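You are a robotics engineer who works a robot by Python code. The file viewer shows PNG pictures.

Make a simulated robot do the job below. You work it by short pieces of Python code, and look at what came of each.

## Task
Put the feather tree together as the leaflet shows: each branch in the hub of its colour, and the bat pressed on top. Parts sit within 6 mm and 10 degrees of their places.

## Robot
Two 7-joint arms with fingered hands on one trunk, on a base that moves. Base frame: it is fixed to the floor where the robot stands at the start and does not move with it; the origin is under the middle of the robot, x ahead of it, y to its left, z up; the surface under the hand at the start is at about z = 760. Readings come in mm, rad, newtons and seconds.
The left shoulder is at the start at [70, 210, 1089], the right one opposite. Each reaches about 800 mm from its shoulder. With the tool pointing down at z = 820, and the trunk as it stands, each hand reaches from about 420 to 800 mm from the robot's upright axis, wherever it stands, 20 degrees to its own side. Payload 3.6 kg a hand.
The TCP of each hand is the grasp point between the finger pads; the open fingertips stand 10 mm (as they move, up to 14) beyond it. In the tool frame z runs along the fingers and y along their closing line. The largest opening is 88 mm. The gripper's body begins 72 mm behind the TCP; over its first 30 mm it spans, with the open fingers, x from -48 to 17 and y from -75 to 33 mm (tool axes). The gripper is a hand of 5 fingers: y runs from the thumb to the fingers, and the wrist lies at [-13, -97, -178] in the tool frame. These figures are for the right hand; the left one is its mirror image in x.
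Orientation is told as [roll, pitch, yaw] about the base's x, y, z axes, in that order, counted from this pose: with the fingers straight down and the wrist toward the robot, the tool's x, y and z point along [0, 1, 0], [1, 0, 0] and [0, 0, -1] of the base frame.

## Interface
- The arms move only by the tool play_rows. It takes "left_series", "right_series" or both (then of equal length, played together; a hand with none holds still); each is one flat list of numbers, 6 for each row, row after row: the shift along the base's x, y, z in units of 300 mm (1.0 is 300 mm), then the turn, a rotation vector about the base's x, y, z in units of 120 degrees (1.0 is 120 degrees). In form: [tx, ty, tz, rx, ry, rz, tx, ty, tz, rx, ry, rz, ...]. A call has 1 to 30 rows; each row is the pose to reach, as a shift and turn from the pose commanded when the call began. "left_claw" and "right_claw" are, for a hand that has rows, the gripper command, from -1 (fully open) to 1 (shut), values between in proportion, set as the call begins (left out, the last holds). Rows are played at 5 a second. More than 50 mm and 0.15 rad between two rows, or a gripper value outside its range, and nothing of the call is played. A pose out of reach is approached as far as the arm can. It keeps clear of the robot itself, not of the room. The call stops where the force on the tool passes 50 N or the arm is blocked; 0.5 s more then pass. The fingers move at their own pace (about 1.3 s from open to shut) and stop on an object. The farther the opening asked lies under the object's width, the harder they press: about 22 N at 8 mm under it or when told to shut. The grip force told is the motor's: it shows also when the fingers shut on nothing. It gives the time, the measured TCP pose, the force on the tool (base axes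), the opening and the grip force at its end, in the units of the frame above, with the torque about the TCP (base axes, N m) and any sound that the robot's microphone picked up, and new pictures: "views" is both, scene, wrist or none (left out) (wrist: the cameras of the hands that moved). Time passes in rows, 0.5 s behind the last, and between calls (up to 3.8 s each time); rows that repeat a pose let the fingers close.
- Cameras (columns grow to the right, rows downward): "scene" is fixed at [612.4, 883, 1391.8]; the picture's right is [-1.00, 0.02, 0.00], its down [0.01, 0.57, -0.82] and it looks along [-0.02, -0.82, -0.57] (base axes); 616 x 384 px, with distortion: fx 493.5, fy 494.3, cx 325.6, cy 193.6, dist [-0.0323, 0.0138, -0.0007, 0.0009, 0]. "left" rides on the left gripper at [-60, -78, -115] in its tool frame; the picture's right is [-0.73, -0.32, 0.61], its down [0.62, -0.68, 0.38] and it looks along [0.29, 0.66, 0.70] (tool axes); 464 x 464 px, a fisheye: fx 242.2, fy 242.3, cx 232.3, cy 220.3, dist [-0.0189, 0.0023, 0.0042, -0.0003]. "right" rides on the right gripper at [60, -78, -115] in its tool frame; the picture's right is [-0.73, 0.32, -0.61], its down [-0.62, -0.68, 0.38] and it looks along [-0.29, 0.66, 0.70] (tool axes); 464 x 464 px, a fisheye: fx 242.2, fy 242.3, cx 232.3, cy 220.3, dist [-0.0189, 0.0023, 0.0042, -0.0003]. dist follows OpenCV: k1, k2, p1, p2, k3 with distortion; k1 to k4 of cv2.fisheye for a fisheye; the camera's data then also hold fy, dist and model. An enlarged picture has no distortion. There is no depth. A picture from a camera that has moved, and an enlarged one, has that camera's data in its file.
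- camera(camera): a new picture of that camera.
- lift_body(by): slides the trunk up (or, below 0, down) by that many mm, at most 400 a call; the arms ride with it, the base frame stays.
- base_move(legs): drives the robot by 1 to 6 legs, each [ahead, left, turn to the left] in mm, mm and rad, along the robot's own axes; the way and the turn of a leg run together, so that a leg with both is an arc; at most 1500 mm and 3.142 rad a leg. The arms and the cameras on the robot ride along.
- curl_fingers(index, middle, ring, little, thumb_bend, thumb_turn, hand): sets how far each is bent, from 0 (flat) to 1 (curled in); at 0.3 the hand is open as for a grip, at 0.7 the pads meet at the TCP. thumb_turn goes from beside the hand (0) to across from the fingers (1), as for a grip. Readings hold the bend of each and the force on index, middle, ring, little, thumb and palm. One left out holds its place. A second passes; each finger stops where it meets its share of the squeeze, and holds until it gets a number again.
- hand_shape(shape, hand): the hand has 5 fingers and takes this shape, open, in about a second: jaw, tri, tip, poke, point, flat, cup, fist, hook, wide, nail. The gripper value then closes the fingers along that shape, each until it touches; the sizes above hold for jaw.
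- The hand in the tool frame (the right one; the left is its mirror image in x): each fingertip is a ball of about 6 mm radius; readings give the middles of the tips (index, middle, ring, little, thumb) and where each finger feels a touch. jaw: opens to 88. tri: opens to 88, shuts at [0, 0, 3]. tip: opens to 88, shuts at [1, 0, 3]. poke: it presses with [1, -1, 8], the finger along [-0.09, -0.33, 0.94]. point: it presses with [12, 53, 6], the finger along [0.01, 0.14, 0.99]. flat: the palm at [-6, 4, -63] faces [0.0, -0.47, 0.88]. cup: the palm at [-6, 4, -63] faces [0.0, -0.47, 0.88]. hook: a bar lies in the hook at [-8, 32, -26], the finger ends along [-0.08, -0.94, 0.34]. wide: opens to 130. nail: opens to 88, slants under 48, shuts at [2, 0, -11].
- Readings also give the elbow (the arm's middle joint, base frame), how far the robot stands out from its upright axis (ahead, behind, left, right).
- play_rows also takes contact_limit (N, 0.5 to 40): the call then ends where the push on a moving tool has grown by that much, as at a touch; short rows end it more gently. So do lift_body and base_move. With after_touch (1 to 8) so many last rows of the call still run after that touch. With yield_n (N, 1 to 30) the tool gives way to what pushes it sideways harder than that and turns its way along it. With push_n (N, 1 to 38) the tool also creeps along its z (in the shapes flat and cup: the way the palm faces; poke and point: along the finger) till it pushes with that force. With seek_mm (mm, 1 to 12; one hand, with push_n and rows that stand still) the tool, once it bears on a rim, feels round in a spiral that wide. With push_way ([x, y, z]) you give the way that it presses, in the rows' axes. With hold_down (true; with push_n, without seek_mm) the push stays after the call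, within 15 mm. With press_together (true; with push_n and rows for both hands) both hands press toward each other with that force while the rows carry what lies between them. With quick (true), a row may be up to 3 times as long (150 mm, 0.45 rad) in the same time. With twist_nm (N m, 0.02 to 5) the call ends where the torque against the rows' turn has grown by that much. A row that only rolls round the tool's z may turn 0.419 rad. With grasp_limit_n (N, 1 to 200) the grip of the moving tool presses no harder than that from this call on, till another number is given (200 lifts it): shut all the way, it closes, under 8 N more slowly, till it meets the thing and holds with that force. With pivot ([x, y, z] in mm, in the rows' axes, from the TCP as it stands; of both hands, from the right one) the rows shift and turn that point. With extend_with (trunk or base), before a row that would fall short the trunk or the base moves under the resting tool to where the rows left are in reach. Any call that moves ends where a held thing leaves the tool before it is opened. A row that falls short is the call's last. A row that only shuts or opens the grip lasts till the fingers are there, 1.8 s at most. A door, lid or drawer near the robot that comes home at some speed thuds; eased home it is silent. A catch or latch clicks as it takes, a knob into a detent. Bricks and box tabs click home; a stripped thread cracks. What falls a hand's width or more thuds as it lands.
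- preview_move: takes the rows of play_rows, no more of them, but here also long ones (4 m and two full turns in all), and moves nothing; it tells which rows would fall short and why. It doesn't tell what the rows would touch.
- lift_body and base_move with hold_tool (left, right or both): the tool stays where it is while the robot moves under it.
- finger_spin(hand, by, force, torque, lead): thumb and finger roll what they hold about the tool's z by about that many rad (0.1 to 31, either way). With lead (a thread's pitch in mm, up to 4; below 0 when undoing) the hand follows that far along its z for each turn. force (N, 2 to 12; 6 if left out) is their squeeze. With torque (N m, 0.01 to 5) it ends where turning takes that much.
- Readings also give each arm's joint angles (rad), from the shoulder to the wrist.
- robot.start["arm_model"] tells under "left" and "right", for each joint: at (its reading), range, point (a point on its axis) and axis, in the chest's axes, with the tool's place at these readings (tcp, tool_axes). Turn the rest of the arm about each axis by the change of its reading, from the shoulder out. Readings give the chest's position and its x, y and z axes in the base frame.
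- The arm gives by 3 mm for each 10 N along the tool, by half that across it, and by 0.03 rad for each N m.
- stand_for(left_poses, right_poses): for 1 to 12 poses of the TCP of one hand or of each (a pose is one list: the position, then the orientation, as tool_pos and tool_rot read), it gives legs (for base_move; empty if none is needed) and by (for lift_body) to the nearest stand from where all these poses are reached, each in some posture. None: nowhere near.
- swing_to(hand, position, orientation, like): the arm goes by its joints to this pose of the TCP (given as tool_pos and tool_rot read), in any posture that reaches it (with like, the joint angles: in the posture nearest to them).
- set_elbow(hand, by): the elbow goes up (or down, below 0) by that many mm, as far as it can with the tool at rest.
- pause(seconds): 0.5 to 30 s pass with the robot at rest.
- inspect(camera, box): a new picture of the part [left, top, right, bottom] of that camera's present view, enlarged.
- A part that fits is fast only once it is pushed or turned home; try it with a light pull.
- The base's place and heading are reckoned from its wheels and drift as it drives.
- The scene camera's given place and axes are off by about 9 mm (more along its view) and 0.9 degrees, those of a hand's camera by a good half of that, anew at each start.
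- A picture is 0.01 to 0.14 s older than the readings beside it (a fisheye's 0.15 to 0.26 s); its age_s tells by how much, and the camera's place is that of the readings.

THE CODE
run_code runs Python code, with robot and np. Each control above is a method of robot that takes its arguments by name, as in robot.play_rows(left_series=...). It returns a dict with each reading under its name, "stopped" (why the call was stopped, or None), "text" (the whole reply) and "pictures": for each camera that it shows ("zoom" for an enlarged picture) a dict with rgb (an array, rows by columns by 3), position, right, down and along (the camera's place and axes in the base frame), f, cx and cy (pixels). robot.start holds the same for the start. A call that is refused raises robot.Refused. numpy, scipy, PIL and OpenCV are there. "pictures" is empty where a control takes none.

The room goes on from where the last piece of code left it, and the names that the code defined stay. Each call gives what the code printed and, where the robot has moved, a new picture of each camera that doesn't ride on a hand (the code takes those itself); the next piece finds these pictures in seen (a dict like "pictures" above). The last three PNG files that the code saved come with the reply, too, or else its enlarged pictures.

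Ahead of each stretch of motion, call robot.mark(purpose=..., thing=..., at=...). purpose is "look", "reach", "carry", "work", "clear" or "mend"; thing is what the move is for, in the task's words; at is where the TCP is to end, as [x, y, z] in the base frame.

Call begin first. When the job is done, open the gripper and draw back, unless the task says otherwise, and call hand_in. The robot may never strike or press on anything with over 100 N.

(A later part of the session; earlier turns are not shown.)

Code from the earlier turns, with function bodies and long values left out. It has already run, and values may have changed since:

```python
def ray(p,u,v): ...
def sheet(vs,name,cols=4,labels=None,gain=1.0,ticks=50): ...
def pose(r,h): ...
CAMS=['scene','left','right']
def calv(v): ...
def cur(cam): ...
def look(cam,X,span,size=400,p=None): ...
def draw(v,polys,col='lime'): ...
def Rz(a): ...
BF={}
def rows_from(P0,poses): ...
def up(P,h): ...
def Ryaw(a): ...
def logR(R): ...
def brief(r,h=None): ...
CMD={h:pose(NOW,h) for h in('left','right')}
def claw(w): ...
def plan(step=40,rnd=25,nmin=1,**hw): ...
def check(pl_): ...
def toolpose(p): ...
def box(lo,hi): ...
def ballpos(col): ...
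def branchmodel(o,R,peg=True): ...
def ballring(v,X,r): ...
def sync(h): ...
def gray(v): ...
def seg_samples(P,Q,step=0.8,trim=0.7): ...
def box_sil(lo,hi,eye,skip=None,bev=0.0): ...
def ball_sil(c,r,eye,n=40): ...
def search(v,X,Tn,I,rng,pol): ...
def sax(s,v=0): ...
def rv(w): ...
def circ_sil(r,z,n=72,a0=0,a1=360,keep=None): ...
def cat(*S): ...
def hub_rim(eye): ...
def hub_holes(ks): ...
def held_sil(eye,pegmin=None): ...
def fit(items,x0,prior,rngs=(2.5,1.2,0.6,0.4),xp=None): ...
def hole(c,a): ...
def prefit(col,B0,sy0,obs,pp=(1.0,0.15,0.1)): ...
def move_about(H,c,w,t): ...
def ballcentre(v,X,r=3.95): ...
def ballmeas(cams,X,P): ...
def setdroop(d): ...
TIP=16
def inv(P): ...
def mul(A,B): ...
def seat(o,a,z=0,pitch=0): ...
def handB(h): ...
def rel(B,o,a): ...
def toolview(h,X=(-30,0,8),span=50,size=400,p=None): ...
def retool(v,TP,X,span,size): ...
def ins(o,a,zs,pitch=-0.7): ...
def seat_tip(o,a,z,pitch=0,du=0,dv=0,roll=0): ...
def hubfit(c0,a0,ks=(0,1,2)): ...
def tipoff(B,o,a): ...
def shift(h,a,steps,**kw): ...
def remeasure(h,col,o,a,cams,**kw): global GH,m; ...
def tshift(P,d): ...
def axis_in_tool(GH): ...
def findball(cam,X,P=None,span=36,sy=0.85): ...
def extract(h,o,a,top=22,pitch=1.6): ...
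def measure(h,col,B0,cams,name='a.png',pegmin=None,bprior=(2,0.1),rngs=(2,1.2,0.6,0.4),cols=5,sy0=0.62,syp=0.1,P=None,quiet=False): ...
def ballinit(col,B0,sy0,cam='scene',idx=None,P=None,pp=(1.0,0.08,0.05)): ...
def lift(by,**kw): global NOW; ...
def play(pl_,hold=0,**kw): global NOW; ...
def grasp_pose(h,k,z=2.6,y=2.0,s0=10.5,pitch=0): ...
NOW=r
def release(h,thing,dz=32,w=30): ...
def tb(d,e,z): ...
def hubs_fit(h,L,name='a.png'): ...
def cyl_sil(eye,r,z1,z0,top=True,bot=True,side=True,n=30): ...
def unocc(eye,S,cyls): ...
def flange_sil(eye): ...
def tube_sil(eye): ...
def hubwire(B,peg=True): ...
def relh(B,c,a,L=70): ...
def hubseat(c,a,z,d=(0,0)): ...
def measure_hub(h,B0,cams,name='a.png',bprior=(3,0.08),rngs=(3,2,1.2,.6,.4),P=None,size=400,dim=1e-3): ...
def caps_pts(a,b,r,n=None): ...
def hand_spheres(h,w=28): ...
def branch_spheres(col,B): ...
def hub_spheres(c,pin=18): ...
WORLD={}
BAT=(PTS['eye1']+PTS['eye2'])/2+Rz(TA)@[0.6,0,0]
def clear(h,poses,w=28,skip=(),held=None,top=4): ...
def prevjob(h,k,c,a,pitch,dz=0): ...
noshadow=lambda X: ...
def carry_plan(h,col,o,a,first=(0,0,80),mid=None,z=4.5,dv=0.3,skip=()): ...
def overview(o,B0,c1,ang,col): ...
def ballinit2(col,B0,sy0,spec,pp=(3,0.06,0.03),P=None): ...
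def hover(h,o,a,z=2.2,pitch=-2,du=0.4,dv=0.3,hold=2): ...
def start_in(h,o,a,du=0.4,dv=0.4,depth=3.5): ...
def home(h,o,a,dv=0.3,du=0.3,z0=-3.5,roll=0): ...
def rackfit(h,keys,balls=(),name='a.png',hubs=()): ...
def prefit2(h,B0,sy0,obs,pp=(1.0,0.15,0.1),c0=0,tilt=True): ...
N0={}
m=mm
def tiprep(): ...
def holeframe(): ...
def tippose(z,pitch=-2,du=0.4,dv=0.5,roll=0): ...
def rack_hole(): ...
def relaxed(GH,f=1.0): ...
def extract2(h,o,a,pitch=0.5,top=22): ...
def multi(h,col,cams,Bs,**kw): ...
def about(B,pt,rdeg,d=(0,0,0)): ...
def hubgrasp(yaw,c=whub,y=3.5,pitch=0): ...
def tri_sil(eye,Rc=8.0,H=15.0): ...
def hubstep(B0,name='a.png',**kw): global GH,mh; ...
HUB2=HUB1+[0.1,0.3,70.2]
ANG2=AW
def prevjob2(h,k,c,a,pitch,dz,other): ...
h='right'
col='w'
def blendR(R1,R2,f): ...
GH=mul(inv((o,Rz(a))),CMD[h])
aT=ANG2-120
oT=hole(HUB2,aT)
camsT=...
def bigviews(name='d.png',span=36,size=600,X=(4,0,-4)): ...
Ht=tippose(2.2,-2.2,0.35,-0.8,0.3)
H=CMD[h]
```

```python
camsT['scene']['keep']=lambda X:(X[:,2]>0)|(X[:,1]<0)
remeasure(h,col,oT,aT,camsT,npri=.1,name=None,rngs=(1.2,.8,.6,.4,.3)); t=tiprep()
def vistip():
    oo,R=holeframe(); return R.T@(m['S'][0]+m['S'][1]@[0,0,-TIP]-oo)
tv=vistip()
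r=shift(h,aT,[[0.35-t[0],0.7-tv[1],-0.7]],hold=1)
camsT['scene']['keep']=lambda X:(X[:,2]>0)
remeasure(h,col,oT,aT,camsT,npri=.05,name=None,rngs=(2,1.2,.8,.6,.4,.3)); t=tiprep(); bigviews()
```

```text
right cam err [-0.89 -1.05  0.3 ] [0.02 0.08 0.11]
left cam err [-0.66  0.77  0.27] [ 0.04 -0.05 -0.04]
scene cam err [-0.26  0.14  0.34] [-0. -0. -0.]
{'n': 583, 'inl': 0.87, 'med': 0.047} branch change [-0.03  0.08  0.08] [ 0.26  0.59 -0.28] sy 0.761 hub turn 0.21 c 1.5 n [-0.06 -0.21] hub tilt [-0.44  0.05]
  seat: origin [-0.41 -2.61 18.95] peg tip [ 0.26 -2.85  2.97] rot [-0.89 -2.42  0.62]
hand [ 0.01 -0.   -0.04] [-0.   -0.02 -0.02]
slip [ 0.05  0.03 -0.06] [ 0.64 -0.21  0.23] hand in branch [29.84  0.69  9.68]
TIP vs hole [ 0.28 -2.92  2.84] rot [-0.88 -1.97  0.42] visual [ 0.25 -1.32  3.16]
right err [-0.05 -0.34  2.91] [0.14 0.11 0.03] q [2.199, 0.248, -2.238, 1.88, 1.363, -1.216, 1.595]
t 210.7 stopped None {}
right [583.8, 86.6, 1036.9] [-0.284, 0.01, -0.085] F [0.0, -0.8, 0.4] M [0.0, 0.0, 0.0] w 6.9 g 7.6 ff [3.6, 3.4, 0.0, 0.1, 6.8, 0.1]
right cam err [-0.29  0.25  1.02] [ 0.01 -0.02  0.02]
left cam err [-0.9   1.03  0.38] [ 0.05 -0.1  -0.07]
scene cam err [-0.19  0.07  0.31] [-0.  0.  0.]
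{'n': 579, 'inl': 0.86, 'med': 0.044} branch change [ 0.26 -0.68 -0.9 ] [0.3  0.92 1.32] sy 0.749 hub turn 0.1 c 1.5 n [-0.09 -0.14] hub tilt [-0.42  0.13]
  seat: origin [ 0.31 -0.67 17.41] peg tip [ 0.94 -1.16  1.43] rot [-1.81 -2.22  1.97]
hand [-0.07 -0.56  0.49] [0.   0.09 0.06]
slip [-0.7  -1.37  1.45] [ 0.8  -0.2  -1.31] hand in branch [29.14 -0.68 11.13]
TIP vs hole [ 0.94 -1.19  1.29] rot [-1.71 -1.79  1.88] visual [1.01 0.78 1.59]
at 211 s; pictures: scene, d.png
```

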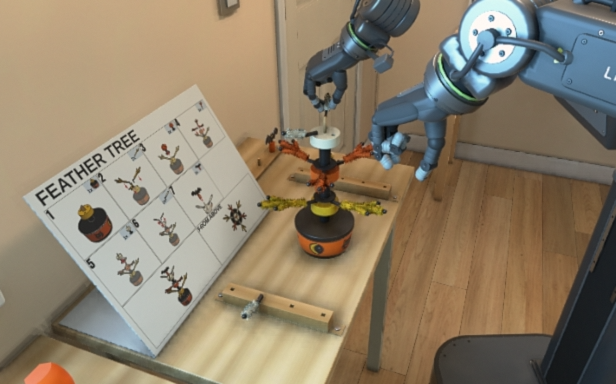

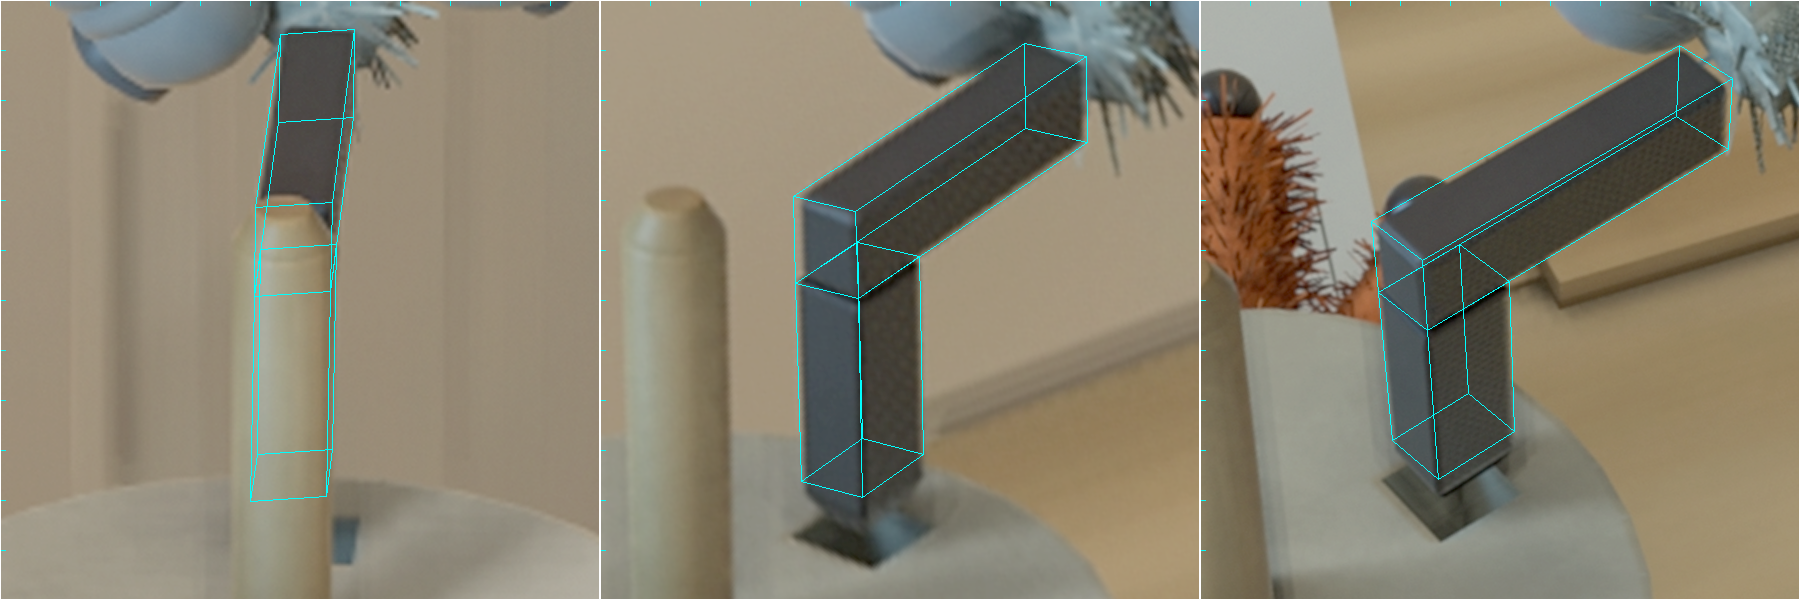

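```python
r=shift(h,aT,[[-0.65,0,-0.2],[-0.65,0,-2.3],[-0.65,0,-5.0]],contact_limit=2.5)
camsT['right']['hub']=(HUB2,ANG2,[1]); camsT['left']['hub']=(HUB2,ANG2,[1])
remeasure(h,col,oT,aT,camsT,npri=.05,name=None,pegmin=-9,rngs=(2,1.2,.8,.6,.4,.3)); t=tiprep(); bigviews()
```

```text
right err [ 0.74 -0.81  2.72] [ 0.14  0.02 -0.14] q [2.189, 0.244, -2.241, 1.881, 1.353, -1.215, 1.607]
t 211.8 stopped None {}
right [584.1, 86.9, 1032.2] [-0.284, 0.01, -0.087] F [0.3, 0.1, -0.2] M [0.02, -0.02, -0.04] w 6.9 g 8.1 ff [3.5, 3.4, 0.0, 0.0, 6.9, 0.0]
right cam err [-0.72 -1.88 -0.75] [-0.05  0.05  0.09]
left cam err [-0.66  0.84  0.47] [ 0.08 -0.06 -0.04]
scene cam err [-0.24  0.11  0.32] [-0.  0. -0.]
{'n': 529, 'inl': 0.85, 'med': 0.048} branch change [-0.05  0.2   2.37] [-0.47 -1.11 -0.76] sy 0.757 hub turn 0.06 c 1.5 n [-0.07 -0.18] hub tilt [-0.48  0.07]
  seat: origin [-0.52 -0.47 14.68] peg tip [ 0.2  -0.64 -1.31] rot [-0.67 -2.58  1.18]
hand [0.29 0.62 1.32] [ 0.04 -0.07 -0.06]
slip [ 0.51  1.05 -1.14] [-1.05  0.41  0.76] hand in branch [29.65  0.37  9.99]
TIP vs hole [ 0.19 -0.66 -1.45] rot [-0.65 -2.09  1.12] visual [ 0.2   1.07 -1.13]
at 212 s; pictures: scene, d.png
```

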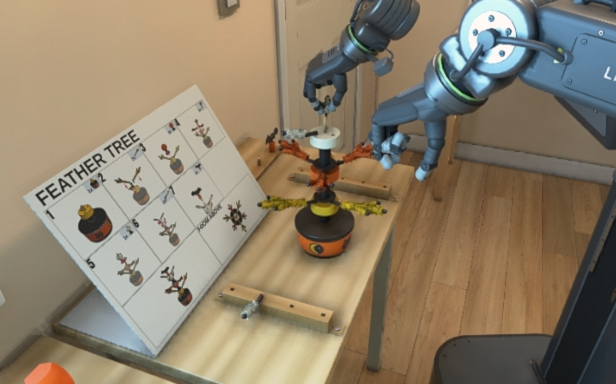

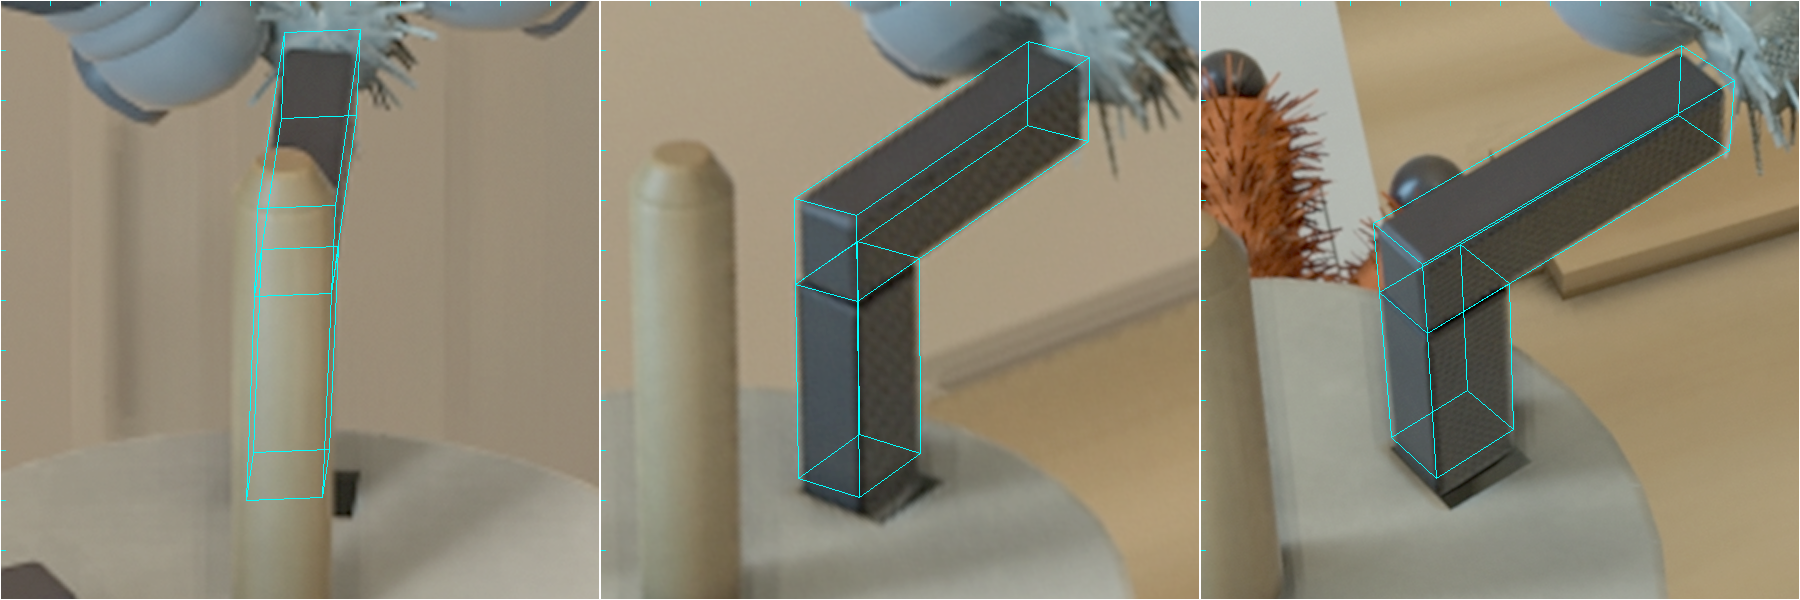

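```python
rows=[tippose(z,pt,0.25,-0.9,-0.4) for z,pt in[(-3.5,-1.9),(-6.5,-1.8),(-10.5,-1.7),(-14.3,-1.6),(-17,-1.6)]]
print(Rz(-aT)@(rows[0][0]-CMD[h][0])); check({h:rows}); r=play({h:rows},contact_limit=2.5)
camsT['scene']['bar']=False
remeasure(h,col,oT,aT,camsT,npri=.05,name=None,pegmin=0,rngs=(2,1.2,.8,.6,.4,.3)); t=tiprep(); bigviews(X=(6,0,3))
```

```text
[ 0.19 -0.92 -2.14]
{'right': 5} ['every row is in reach']
right err [-0.58  0.59  1.28] [-0.08  0.22 -0.23] q [2.173, 0.223, -2.267, 1.883, 1.335, -1.199, 1.662]
t 213.4 stopped None {}
right [582.4, 87.6, 1016.3] [-0.279, 0.007, -0.109] F [0.3, -1.5, 1.2] M [0.0, -0.02, -0.02] w 7.3 g 8.2 ff [3.7, 3.4, 0.0, 0.0, 7.2, 0.0]
right cam err [ 0.91 -1.43  0.93] [-0.04  0.01  0.03]
left cam err [-0.84  0.91  0.59] [ 0.07 -0.01 -0.05]
scene cam err [-0.3   0.17  0.23] [-0.  0.  0.]
{'n': 458, 'inl': 0.84, 'med': 0.048} branch change [ 0.14 -0.67 -0.34] [4.18 0.36 2.79] sy 0.741 hub turn 0.21 c 1.5 n [-0.09 -0.14] hub tilt [-0.33 -0.08]
  seat: origin [ 0.27 -1.33 -0.12] peg tip [ -0.29  -1.67 -16.1 ] rot [-1.14  2.02  2.88]
hand [ 0.42 -0.06 -0.41] [-0.07  0.06 -0.15]
slip [-0.77 -1.05  0.94] [ 0.62 -4.17 -2.99] hand in branch [28.87 -0.68 10.94]
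TIP vs hole [ -0.39  -1.76 -16.19] rot [-1.24  2.35  2.67] visual [ -0.26   0.46 -15.86]
at 213 s; pictures: scene, d.png
```

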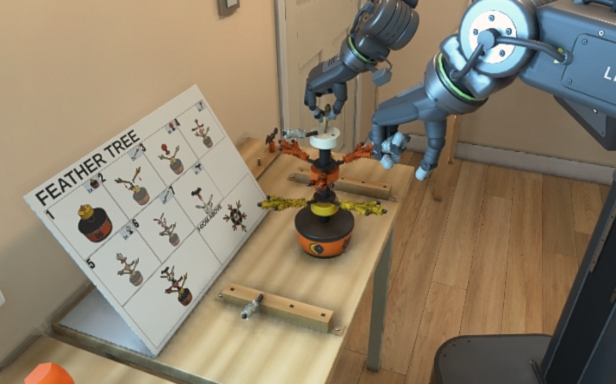

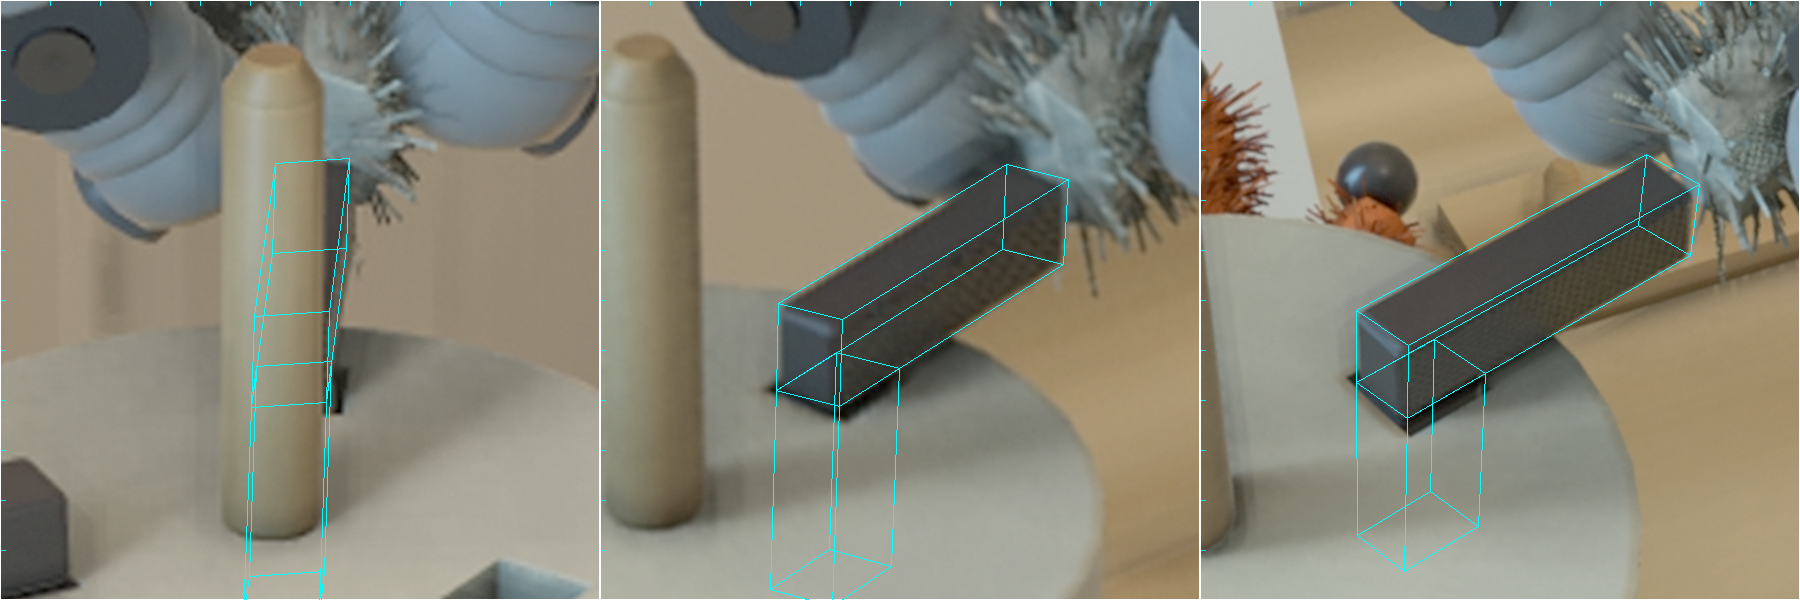

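```python
r=release('right','white branch',dz=36,w=32)
WORLD['W2']=branch_spheres('w',(oT,Rz(aT)))
h='left'; k='Lw'; o,a=BF[k]
for pt in(0,-4,-8,4):
    A=grasp_pose(h,k,z=1.9,y=2,s0=10,pitch=pt); print(pt,[clear(h,[up(A,z)],w=27,skip=('Lw',),top=1)[0][:2] for z in(0,14,25,50)])
A=grasp_pose(h,k,z=1.9,y=2,s0=10,pitch=0)
BATP=(np.array([705.,-222,905]),Ryaw(-21)); HR=CMD['right']; HL=CMD['left']
p=plan(left=[(A[0]+[-25,55,130],A[1]),(A[0]+[4,18,45],A[1]),up(A,14)],right=[(HR[0]+[15,-70,10],HR[1]),BATP]); check(p)
print(clear('left',p['left'],w=30,skip=('Lw',)),clear('right',p['right'],w=32))
```

```text
right err [-1.37  1.01  0.69] [-0.01  0.15 -0.08] q [2.231, 0.253, -2.22, 1.876, 1.405, -1.237, 1.585]
t 215.9 stopped None {}
right [581.5, 87.6, 1051.3] [-0.279, 0.007, -0.109] F [-0.7, -0.1, 0.0] M [0.03, -0.04, -0.02] w 31.5 g 0.0 ff [0.1, 0.1, 0.0, 0.1, 0.0, 0.0]
0 [(('cam', 'O0'), 36), (('cam', 'O0'), 27), (('cam', 'O0'), 20), (('cam', 'O0'), 14)]
-4 [(('cam', 'O0'), 45), (('cam', 'O0'), 36), (('cam', 'O0'), 30), (('cam', 'O0'), 21)]
-8 [(('cam', 'O0'), 56), (('cam', 'O0'), 46), (('cam', 'O0'), 39), (('cam', 'O0'), 29)]
4 [(('cam', 'O0'), 28), (('cam', 'O0'), 18), (('cam', 'O0'), 13), (('cam', 'O0'), 9)]
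{'left': 13, 'right': 13} ['every row is in reach']
[(('cam', 'O0'), 26, 11), (('palm', 'O0'), 51, 12), (('cam', 'Y1'), 75, 12), (('fing', 'leaf'), 86, 12)] [(('thumb', 'W2'), 22, 1), (('fing', 'W2'), 27, 0), (('fing', 'hub2'), 50, 0), (('thumb', 'hub2'), 53, 0)]
at 216 s; pictures: scene
```

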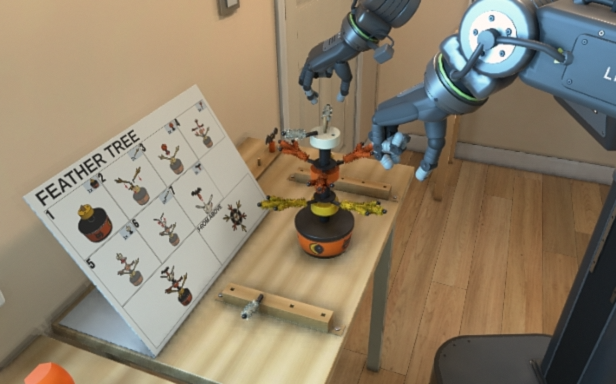

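```python
p=plan(left=[(A[0]+[-25,55,130],A[1]),(A[0]+[4,18,45],A[1]),up(A,15)],right=[(HR[0]+[15,-70,16],HR[1]),BATP])
robot.mark(purpose='reach',thing='white branch',at=[float(x) for x in A[0]])
r=play(p,hold=3,left_claw=claw(27))
TT=rackfit('left',['Lw'],[],'b.png',holes=['Ly1','Ly2','Lo']); print('hand vs aim (tool)',A[1].T@(TT[0]-up(A,15)[0]))
sheet([look('scene',[600,260,920],220,600),look('right',BAT-[0,0,10],110,600),look('scene',BAT-[0,0,10],110,600)],'a.png',cols=3,gain=1.4)
```

```text
left err [-0.01 -2.18 -0.5 ] [-0.11  0.17  0.09] q [1.475, 0.48, -2.14, 1.286, 0.819, -0.585, 0.995]
right err [-2.2  2.7  0.1] [ 0.37 -0.14  0.14] q [1.674, 0.888, -2.117, 1.332, 1.108, -0.737, 1.15]
t 220.1 stopped None {}
left [705.3, 329.7, 810.0] [0.224, 0.002, -0.368] F [-0.3, -0.6, 0.5] M [-0.01, -0.02, 0.01] w 26.4 g 0.1 ff [0.0, 0.1, 0.0, 0.1, 0.0, 0.1]
right [702.8, -219.3, 905.1] [0.007, 0.0, -0.364] F [0.9, -0.8, 0.4] M [0.0, -0.01, 0.03] w 31.5 g 0.0 ff [0.0, 0.0, 0.0, 0.1, 0.0, 0.1]
fit [-0.94 -2.37  1.78] [-0.    0.08 -0.05] {'n': 85, 'inl': 0.87, 'med': 0.078} true-cmd [-1.05 -0.79 -2.69]
hand vs aim (tool) [-1.69 -0.69  2.37]
at 220 s; pictures: scene, b.png, a.png
```

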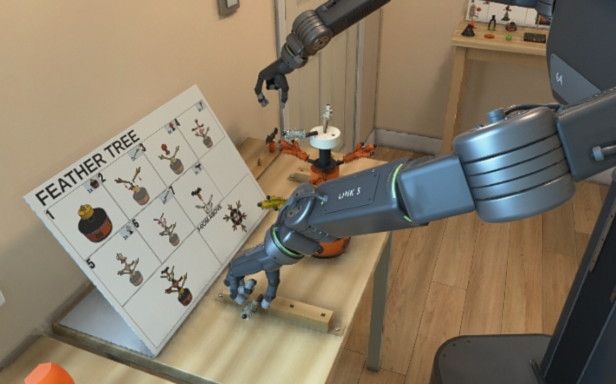

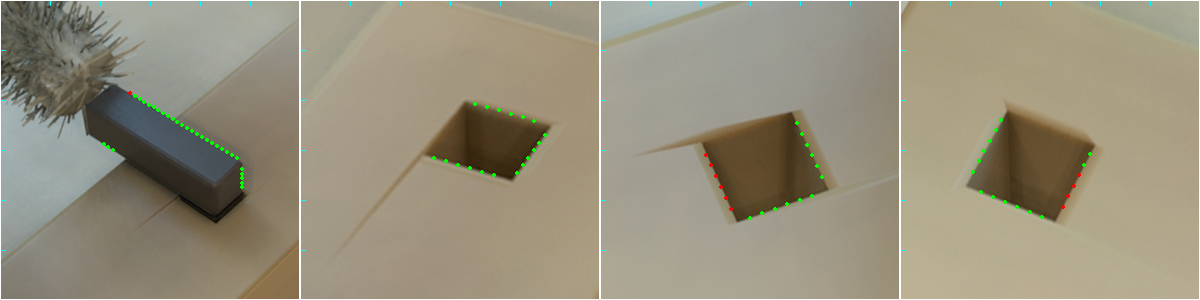

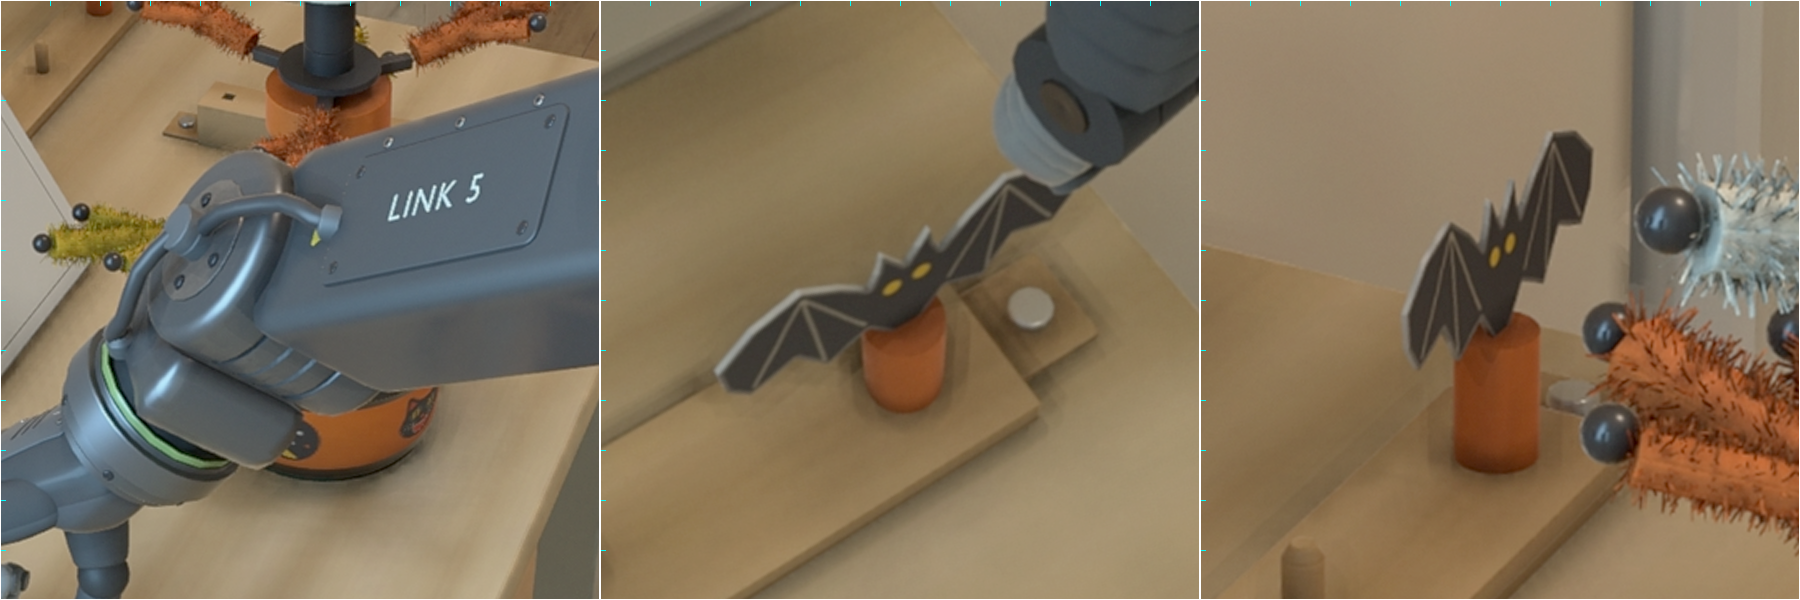

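```python
print(NOW['left_elbow'])
CMD[h]=TT; p=plan(step=7,left=[A])
r=play(p,hold=2)
TT=rackfit('left',['Lw'],[],'b.png',holes=['Ly1','Ly2','Lo']); d=A[1].T@(TT[0]-A[0]); print('hand vs aim (tool)',d); CMD[h]=TT
```

```text
[415.4, 491.7, 1152.4]
left err [ 0.29 -0.48  1.2 ] [-0.11  0.17  0.09] q [1.442, 0.471, -2.135, 1.251, 0.801, -0.567, 0.998]
t 221.5 stopped None {}
left [705.6, 331.4, 796.7] [0.224, 0.002, -0.368] F [-0.3, 1.1, 0.1] M [0.03, 0.03, 0.01] w 26.4 g 0.1 ff [0.0, 0.0, 0.0, 0.0, 0.0, 0.0]
fit [-1.31 -1.58 -0.19] [-0.01  0.04  0.06] {'n': 85, 'inl': 0.92, 'med': 0.066} true-cmd [-0.24  1.37  0.68]
hand vs aim (tool) [ 1.31 -0.72 -0.4 ]
at 221 s; pictures: scene, b.png
```

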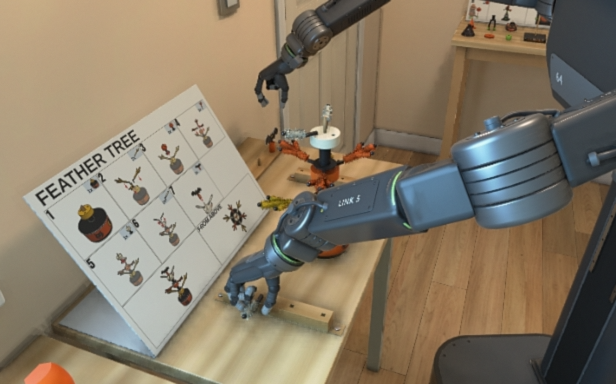

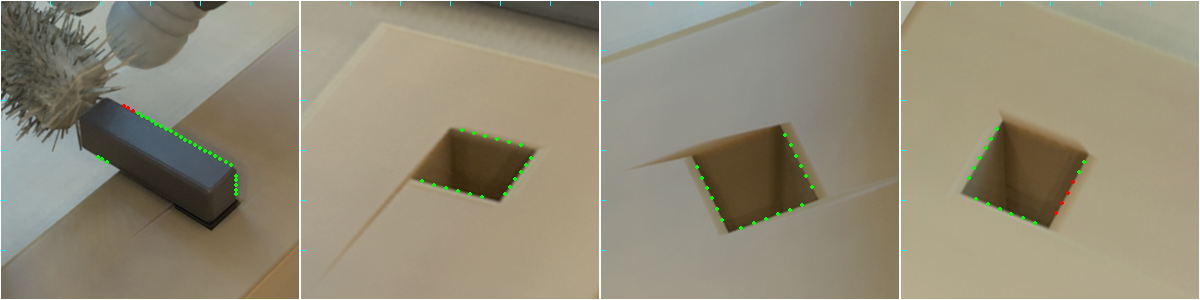

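```python
r=play({h:[tshift(TT,(-0.5,0.8,0.5))]},hold=3,left_claw=1,grasp_limit_n=7.5); print(r['left_fingertips'],r['left_touch'])
GH=mul(inv((o,Rz(a))),CMD[h]); N0['left']=(0.08,0)
camsL=dict(left=dict(rholes=['Ly1','Ly2','Lo'],keep=noshadow),scene=dict(balls=[0],bar=False,rholes=['Lo']))
remeasure(h,col,o,a,camsL,pegmin=0,sy0=.82,syp=.05,B0=(o,Rz(a)@rv(np.radians([0,0,4]))),bprior=(.3,.03),npri=.02,name='d.png',cols=6,rngs=(2,1.2,.8,.6,.4)); axis_in_tool(GH)
```

```text
left err [-0.47 -1.91 -0.88] [-0.02  0.11  0.15] q [1.44, 0.466, -2.135, 1.243, 0.806, -0.564, 0.995]
t 222.8 stopped None {}
left [705.2, 330.7, 794.7] [0.224, 0.002, -0.368] F [-0.1, 0.5, -0.6] M [0.0, 0.02, -0.02] w 11.0 g 7.8 ff [2.9, 2.5, 0.0, 0.0, 5.4, 0.1]
[[-7.3, 12.4, 2.9], [7.9, 11.0, 3.5], [20.6, -6.3, -48.9], [29.6, -7.2, -54.2], [0.4, -9.3, 1.5]] [[-6.8, 7.5, 3.0], [7.3, 7.5, 2.0], None, None, [0.0, -4.2, 2.4]]
left cam err [-1.54 -0.57  1.74] [0.01 0.01 0.04]
scene cam err [-0.14 -0.61  0.2 ] [0. 0. 0.]
{'n': 115, 'inl': 0.92, 'med': 0.045} branch change [ 0.35 -0.11  0.36] [ 1.19 -0.   -1.1 ] sy 0.793 hub turn 0.0 c 2.0 n [ 0.08 -0.  ] hub tilt [-0. -0.]
  seat: origin [ 0.07 -0.06  0.06] peg tip [  0.38   0.06 -15.94] rot [ 0.39 -1.13  2.9 ]
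hand [-0.3  -0.27 -0.94] [ 0.07 -0.04 -0.02]
slip [-0.14 -1.66 -1.6 ] [-0.4   1.05 -2.91] hand in branch [29.99  0.26  9.09]
stem axis in tool [-8.29  0.66  0.45] [ 8.75 -0.17 -0.2 ]
at 223 s; pictures: scene, d.png
```

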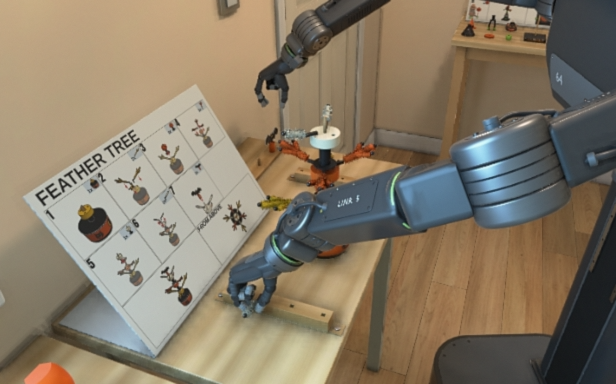

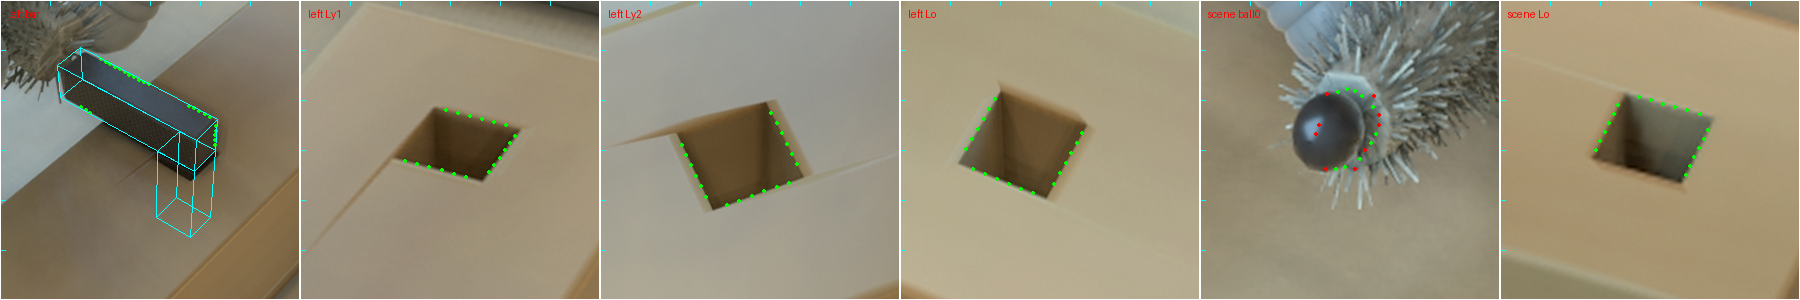

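```python
remeasure(h,col,o,a,camsL,pegmin=0,sy0=.8,syp=.05,B0=(o,Rz(a)@rv(np.radians([0,-0.5,0.8]))),bprior=(.3,.03),npri=.02,name='d.png',cols=6,rngs=(1.2,.8,.6,.4)); axis_in_tool(GH)
aT=ANG2+120; oT=hole(HUB2,aT)
robot.mark(purpose='carry',thing='white branch',at=[float(x) for x in mul(seat(oT,aT),GH)[0]])
rows=[mul(seat_tip(o,a,z-TIP,0.2),relaxed(GH,0.6)) for z in(1,4,8,13,18,23)]
print(Rz(-a)@(rows[0][0]-CMD[h][0]),np.degrees(logR(rows[0][1]@CMD[h][1].T))); check({h:rows}); print(clear(h,rows,w=10,skip=('Lw',)))
```

```text
left cam err [-1.54 -0.51  1.62] [-0.02  0.03  0.05]
scene cam err [-0.13 -0.6   0.23] [0. 0. 0.]
{'n': 121, 'inl': 0.96, 'med': 0.044} branch change [-0.06  0.05 -0.06] [-0.25  1.06  0.02] sy 0.814 hub turn 0.0 c 2.0 n [0.08 0.  ] hub tilt [0. 0.]
  seat: origin [-0.01  0.11  0.1 ] peg tip [ -0.04   0.36 -15.9 ] rot [0.9  0.11 0.82]
hand [-0.06 -0.02  0.12] [ 0.02 -0.02 -0.01]
slip [-0.21  0.99  0.71] [-0.53 -1.25  2.08] hand in branch [29.78  1.24  9.8 ]
stem axis in tool [-8.25  1.32  1.02] [8.81 1.12 0.76]
[ 0.09 -0.38  0.83] [-0.45 -0.89 -0.41]
{'left': 6} ['every row is in reach']
[(('cam', 'O0'), 25, 5), (('palm', 'O0'), 50, 0), (('cam', 'Y1'), 72, 0), (('fing', 'leaf'), 88, 0)]
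at 223 s; pictures: scene, d.png
```

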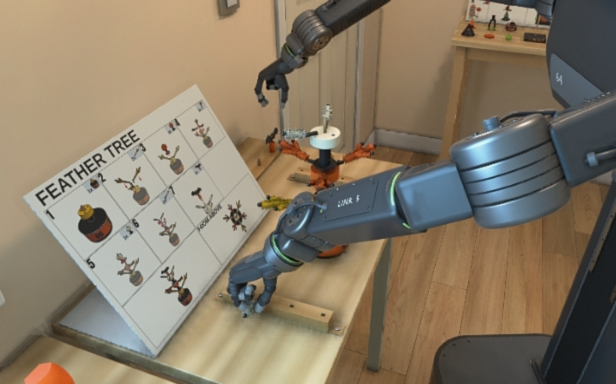

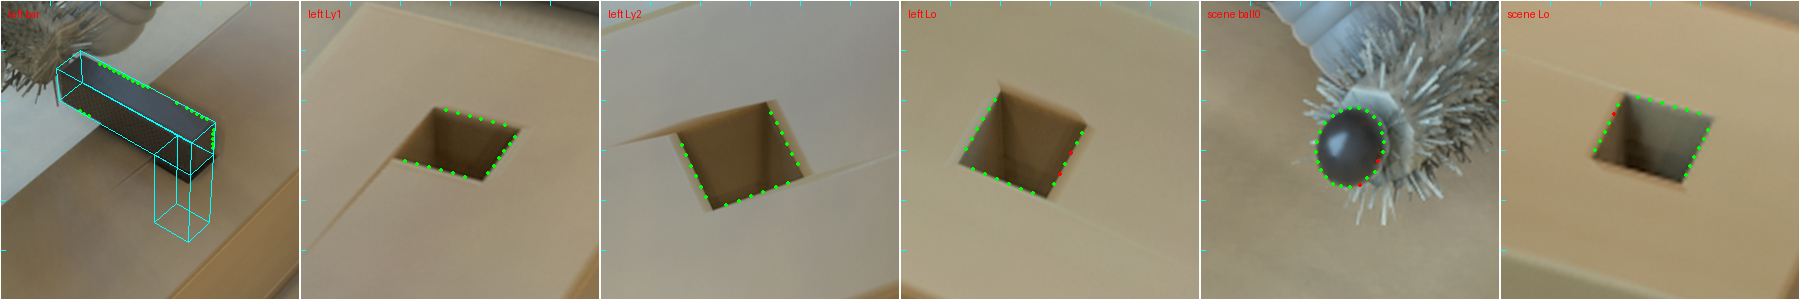

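```python
r=play({h:rows},contact_limit=4); print(r['left_fingertips'],r['left_touch']); del WORLD['Lw']
camsL['left'].pop('keep',None)
B0=handB(h); Bs=[about(B0,(30,0,9),r_,d_) for r_,d_ in[((0,0,0),(0,0,0)),((0,0,-2.5),(0,0,0)),((0,0,2.5),(0,0,0)),((0,2,0),(0,0,1)),((0,-2,0),(0,0,-1))]]
mm=multi(h,col,camsL,Bs,pegmin=-12,sy0=.72,syp=.05,npri=.02,bprior=(1.2,.05),rngs=(2,1.2,.8,.6,.4))
remeasure(h,col,o,a,camsL,pegmin=-12,sy0=mm['sy'],syp=.04,B0=mm['B'],bprior=(1,.04),npri=.02,name='d.png',cols=6,rngs=(1.2,.8,.6,.4)); axis_in_tool(GH)
H=CMD[h]
for dz in(120,140,160):
    L=[(H[0]+[0,30,20],H[1]),(np.array([620,290,1060.-dz]),Ryaw(20))]+[up(mul(seat_tip(oT,aT,z,pt,0,0,rl),GH),-dz) for z,pt,rl in[(35,-2,0),(0,-6,3),(0,-6,-3),(-22,-6,3),(-22,-6,-3),(-22,2,0)]]
    print(dz,robot.preview_move(left_series=rows_from(H,L))['text'].split('\n')[0][:200])
```

```text
left err [ 0.89 -1.62  2.51] [-0.15  0.14  0.53] q [1.484, 0.504, -2.115, 1.314, 0.799, -0.599, 0.997]
t 224.5 stopped None {}
left [707.1, 330.5, 820.1] [0.222, -0.016, -0.369] F [-0.4, 1.4, 0.3] M [0.02, 0.01, 0.01] w 10.6 g 7.9 ff [3.0, 2.5, 0.0, 0.0, 5.3, 0.0]
[[-6.9, 11.0, 3.5], [7.3, 11.3, 2.9], [21.0, -4.5, -55.6], [30.6, -5.3, -59.0], [0.6, -7.7, 1.4]] [[-7.0, 7.1, 2.0], [7.0, 7.2, 2.1], None, None, [-0.4, -3.5, 0.9]]
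{'n': 166, 'inl': 0.9, 'med': 0.048} 149 [695.88 302.99 809.46] 0.731
{'n': 147, 'inl': 0.82, 'med': 0.046} 121 [694.68 302.88 805.47] 0.712
{'n': 166, 'inl': 0.91, 'med': 0.052} 151 [696.15 303.01 809.27] 0.736
{'n': 166, 'inl': 0.91, 'med': 0.047} 151 [695.59 302.89 809.86] 0.728
{'n': 147, 'inl': 0.84, 'med': 0.046} 123 [695.52 302.96 804.72] 0.726
left cam err [-0.89 -1.11  2.82] [-0.04  0.06  0.1 ]
scene cam err [-0.13 -0.6   0.24] [ 0.  0. -0.]
{'n': 166, 'inl': 0.9, 'med': 0.048} branch change [-0.51 -0.16  0.38] [-0.19  1.8  -0.34] sy 0.729 hub turn 0.0 c 2.0 n [0.09 0.  ] hub tilt [0. 0.]
  seat: origin [-1.29  0.69 24.96] peg tip [-1.64  1.83  9.01] rot [4.06 1.26 0.4 ]
hand [-0.27 -0.2  -0.03] [-0.07 -0.01  0.44]
slip [ 0.93 -0.54 -1.46] [-4.2  -0.95  0.43] hand in branch [30.71  0.71  8.34]
stem axis in tool [-8.84  0.66 -0.73] [ 8.23  0.87 -0.68]
120 left hand would fall short: row 3, 4, 5, 6, 7, 8 (row 3: the arm would meet the robot's body; short by 3.0 mm and 0.017 rad; another posture of the arm reaches the last pose; with extend_with the robo
140 left hand would fall short: row 4, 5, 6, 7, 8 (row 4: the arm would meet the robot's body; short by 28.0 mm and 0.07 rad; another posture of the arm reaches the last pose; with extend_with the robot l
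160 left hand would fall short: row 4, 5, 7 (row 4: the arm would meet the robot's body; short by 24.0 mm and 0.07 rad; another posture of the arm reaches the last pose; with extend_with the robot looks f
at 225 s; pictures: scene, d.png
```

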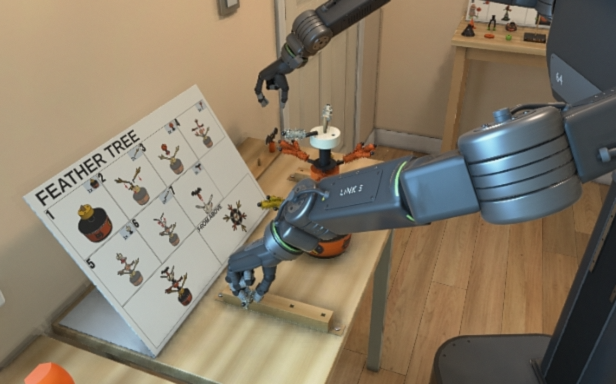

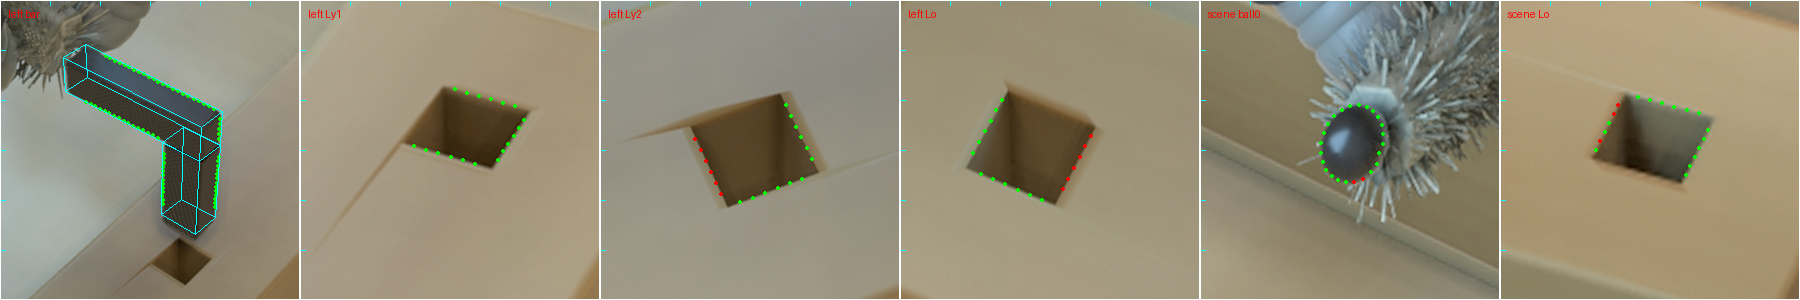

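```python
def pv(h,L,d):
    d=np.array(d,float); tx=robot.preview_move(**{h+'_series':rows_from(CMD[h],[(P[0]-d,P[1]) for P in L])})['text'].split('\n')[0]
    return 'ok' if tx.startswith('every') else tx.split('fall short: ')[1][:95]
LW=[(np.array([680,340,1000.]),H[1]),(np.array([600,250,1070.]),Ryaw(25))]+[mul(seat_tip(oT,aT,z,pt,0,0,rl),GH) for z,pt,rl in[(35,-2,0),(0,-5,3),(0,-5,-3),(-20,-5,3),(-20,-5,-3),(-20,2,0),(25,-2,0)]]
LB=[(np.array([712,-230,860.]),Ryaw(-21)),(np.array([715,-231,782.]),Ryaw(-21)),(np.array([715,-231,850.]),Ryaw(-21)),(np.array([670,-100,1050.]),Ryaw(-28)),(HUB2+[0,0,90],Ryaw(-36)),(HUB2+[0,0,10],Ryaw(-36))]
for d in[(0,0,185),(0,0,210),(-43,-112,0),(-61,-163,0),(-30,-80,60),(-43,-112,60),(-61,-163,60),(0,0,0),(0,0,60)]:
    print(d,'| Lw:',pv('left',LW,d),'| bat:',pv('right',LB,d))
```

```text
(0, 0, 185) | Lw: row 5, 7 (row 5: joint 2, 3, 6 at its end (1 is at the shoulder); short by 2.0 mm and 0.087 rad | bat: row 1, 2, 3 (row 1: the arm is stretched; short by 18.0 mm and 0.0 rad; another posture of the 
(0, 0, 210) | Lw: row 5, 7 (row 5: joint 2, 3, 6 at its end (1 is at the shoulder); short by 3.0 mm and 0.105 rad | bat: row 1, 2, 3 (row 1: the arm is stretched; short by 41.0 mm and 0.0 rad; another posture of the 
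(-43, -112, 0) | Lw: ok | bat: ok
(-61, -163, 0) | Lw: ok | bat: row 5, 6 (row 5: the arm would meet the robot's body; short by 33.0 mm and 0.017 rad; no clear 
(-30, -80, 60) | Lw: ok | bat: ok
(-43, -112, 60) | Lw: ok | bat: row 2 (row 2: the arm is stretched; short by 10.0 mm and 0.0 rad; another posture of the arm re
(-61, -163, 60) | Lw: ok | bat: row 2, 3, 5, 6 (row 2: the arm is stretched; short by 39.0 mm and 0.0 rad; no clear posture rea
(0, 0, 0) | Lw: row 3, 4, 5, 6, 7, 8, 9 (row 3: the arm would meet the robot's body; short by 15.0 mm and 0.087 | bat: ok
(0, 0, 60) | Lw: row 3, 4, 5, 6, 7, 9 (row 3: the arm would meet the robot's body; short by 9.0 mm and 0.052 rad | bat: ok
at 225 s; pictures: scene
```

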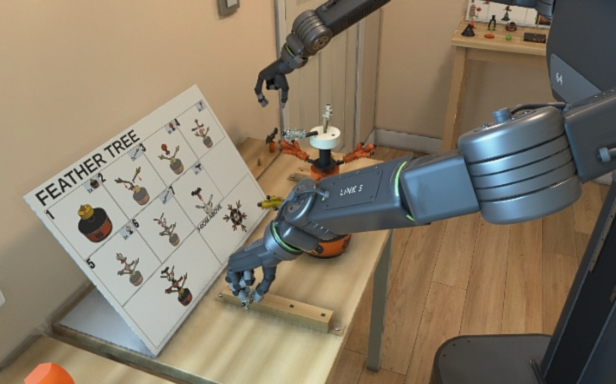

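```python
for d in[(-25,-80,0),(-35,-100,0),(-20,-110,0),(-45,-90,0)]:
    print(d,'| Lw:',pv('left',LW,d),'| bat:',pv('right',LB,d))
```

```text
(-25, -80, 0) | Lw: ok | bat: ok
(-35, -100, 0) | Lw: ok | bat: ok
(-20, -110, 0) | Lw: ok | bat: ok
(-45, -90, 0) | Lw: row 5 (row 5: joint 3, 6 at its end (1 is at the shoulder); short by 1.0 mm and 0.052 rad; anot | bat: ok
at 225 s; pictures: scene
```

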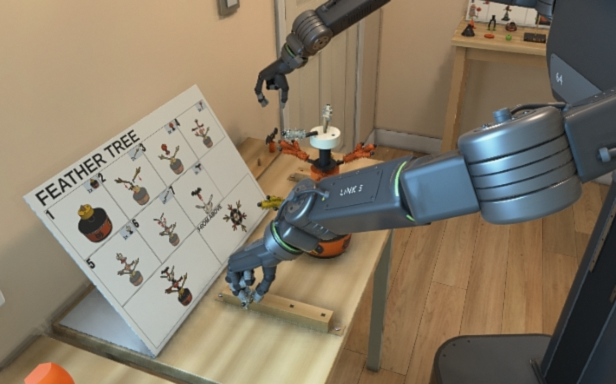

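```python
H=CMD[h]; Ht=mul(seat_tip(oT,aT,5.5,-2,0.4,0.5),GH)
w=[(H[0]+[6,28,45],H[1]),(np.array([690,368,990.]),blendR(H[1],Ht[1],0.15)),(np.array([635,345,1078.]),blendR(H[1],Ht[1],0.4))]
p=plan(step=42,left=w); check(p); hb=lambda B:branch_spheres(col,B)
print(clear(h,p[h],w=10,held=hb,top=4)); E=p[h][-1]
print(clear(h,[(E[0]+f*np.array([-30,-105,0]),E[1]) for f in(0,.5,1,1.1)],w=10,held=hb,top=3))
S=calv(cur('scene')); o_,d_=ray(S,415,167); print('table corner',o_+d_*(760-o_[2])/d_[2])
```

```text
{'left': 10} ['every row is in reach']
[(('cam', 'O0'), 25, 0), (('palm', 'O0'), 67, 0), (('cam', 'Y1'), 89, 0), (('cam', 'hub1'), 105, 0)]
[(('held', 'W0'), 56, 3), (('held', 'hub2'), 64, 3), (('fing', 'W0'), 78, 3)]
table corner [ 356.11 -157.71  760.  ]
at 225 s; pictures: scene
```

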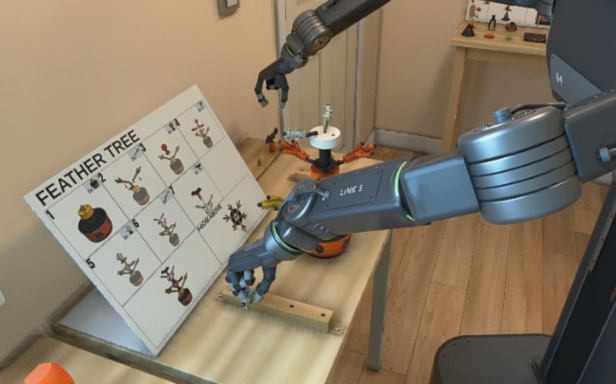

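```python
r=play(p,grasp_limit_n=8)
b0=np.array(NOW['robot x, y, heading']); pre={hh:pose(NOW,hh) for hh in CMD}
r=robot.base_move(legs=[[-30,-105,0]],hold_tool='right'); NOW=r; brief(r); print(r['robot x, y, heading'],r['trunk travel left (down, up)']); print([l for l in r['text'].split('\n') if not l.startswith(('left_','right_'))][:6])
print(r['left_fingertips'],r['left_touch'])
for hh in CMD: CMD[hh]=pose(r,hh)
```

```text
left err [-0.1 -2.7  1.7] [-0.03  0.13  0.07] q [2.154, 0.593, -2.138, 1.817, 1.243, -1.292, 1.314]
t 227.0 stopped None {}
left [634.9, 342.3, 1079.7] [0.258, -0.034, 0.152] F [0.8, 0.5, -0.3] M [-0.02, -0.01, -0.02] w 11.0 g 8.1 ff [2.7, 2.8, 0.1, 0.0, 5.6, 0.0]
t 230.0 stopped None {}
left [605.9, 239.8, 1080.4] [0.259, -0.034, 0.151] F [0.6, 0.6, 0.0] M [0.0, 0.01, 0.0] w 9.9 g 7.8 ff [2.7, 3.1, 0.2, 0.0, 5.8, 0.0]
right [703.6, -219.3, 905.0] [0.004, 0.002, -0.364] F [-0.7, 0.4, 0.4] M [0.01, 0.04, -0.01] w 31.5 g 0.0 ff [0.0, 0.0, 0.0, 0.0, 0.0, 0.0]
[29.9, 60.7, -0.003] [-727.0, 213.0]
['clock: 230.0', 'trunk travel left (down, up): [-727.0, 213.0]', 'robot x, y, heading: [29.9, 60.7, -0.003]', 'stands out: [720.0, 267.0, 436.0, 450.0]', 'chest position: [36.0, 57.9, 1190.1]', 'chest axes: [[1.0, -0.0012, -0.0035], [0.0012, 1.0, 0.0], [0.0035, 0.0, 1.0]]']
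[[-7.0, 9.8, 3.8], [7.2, 9.6, 1.6], [21.0, -4.5, -55.6], [30.6, -5.3, -59.0], [0.7, -9.0, 1.6]] [[-6.7, 6.0, 1.8], [7.4, 6.2, 1.0], None, None, [-0.3, -5.2, 1.0]]
at 230 s; pictures: scene
```

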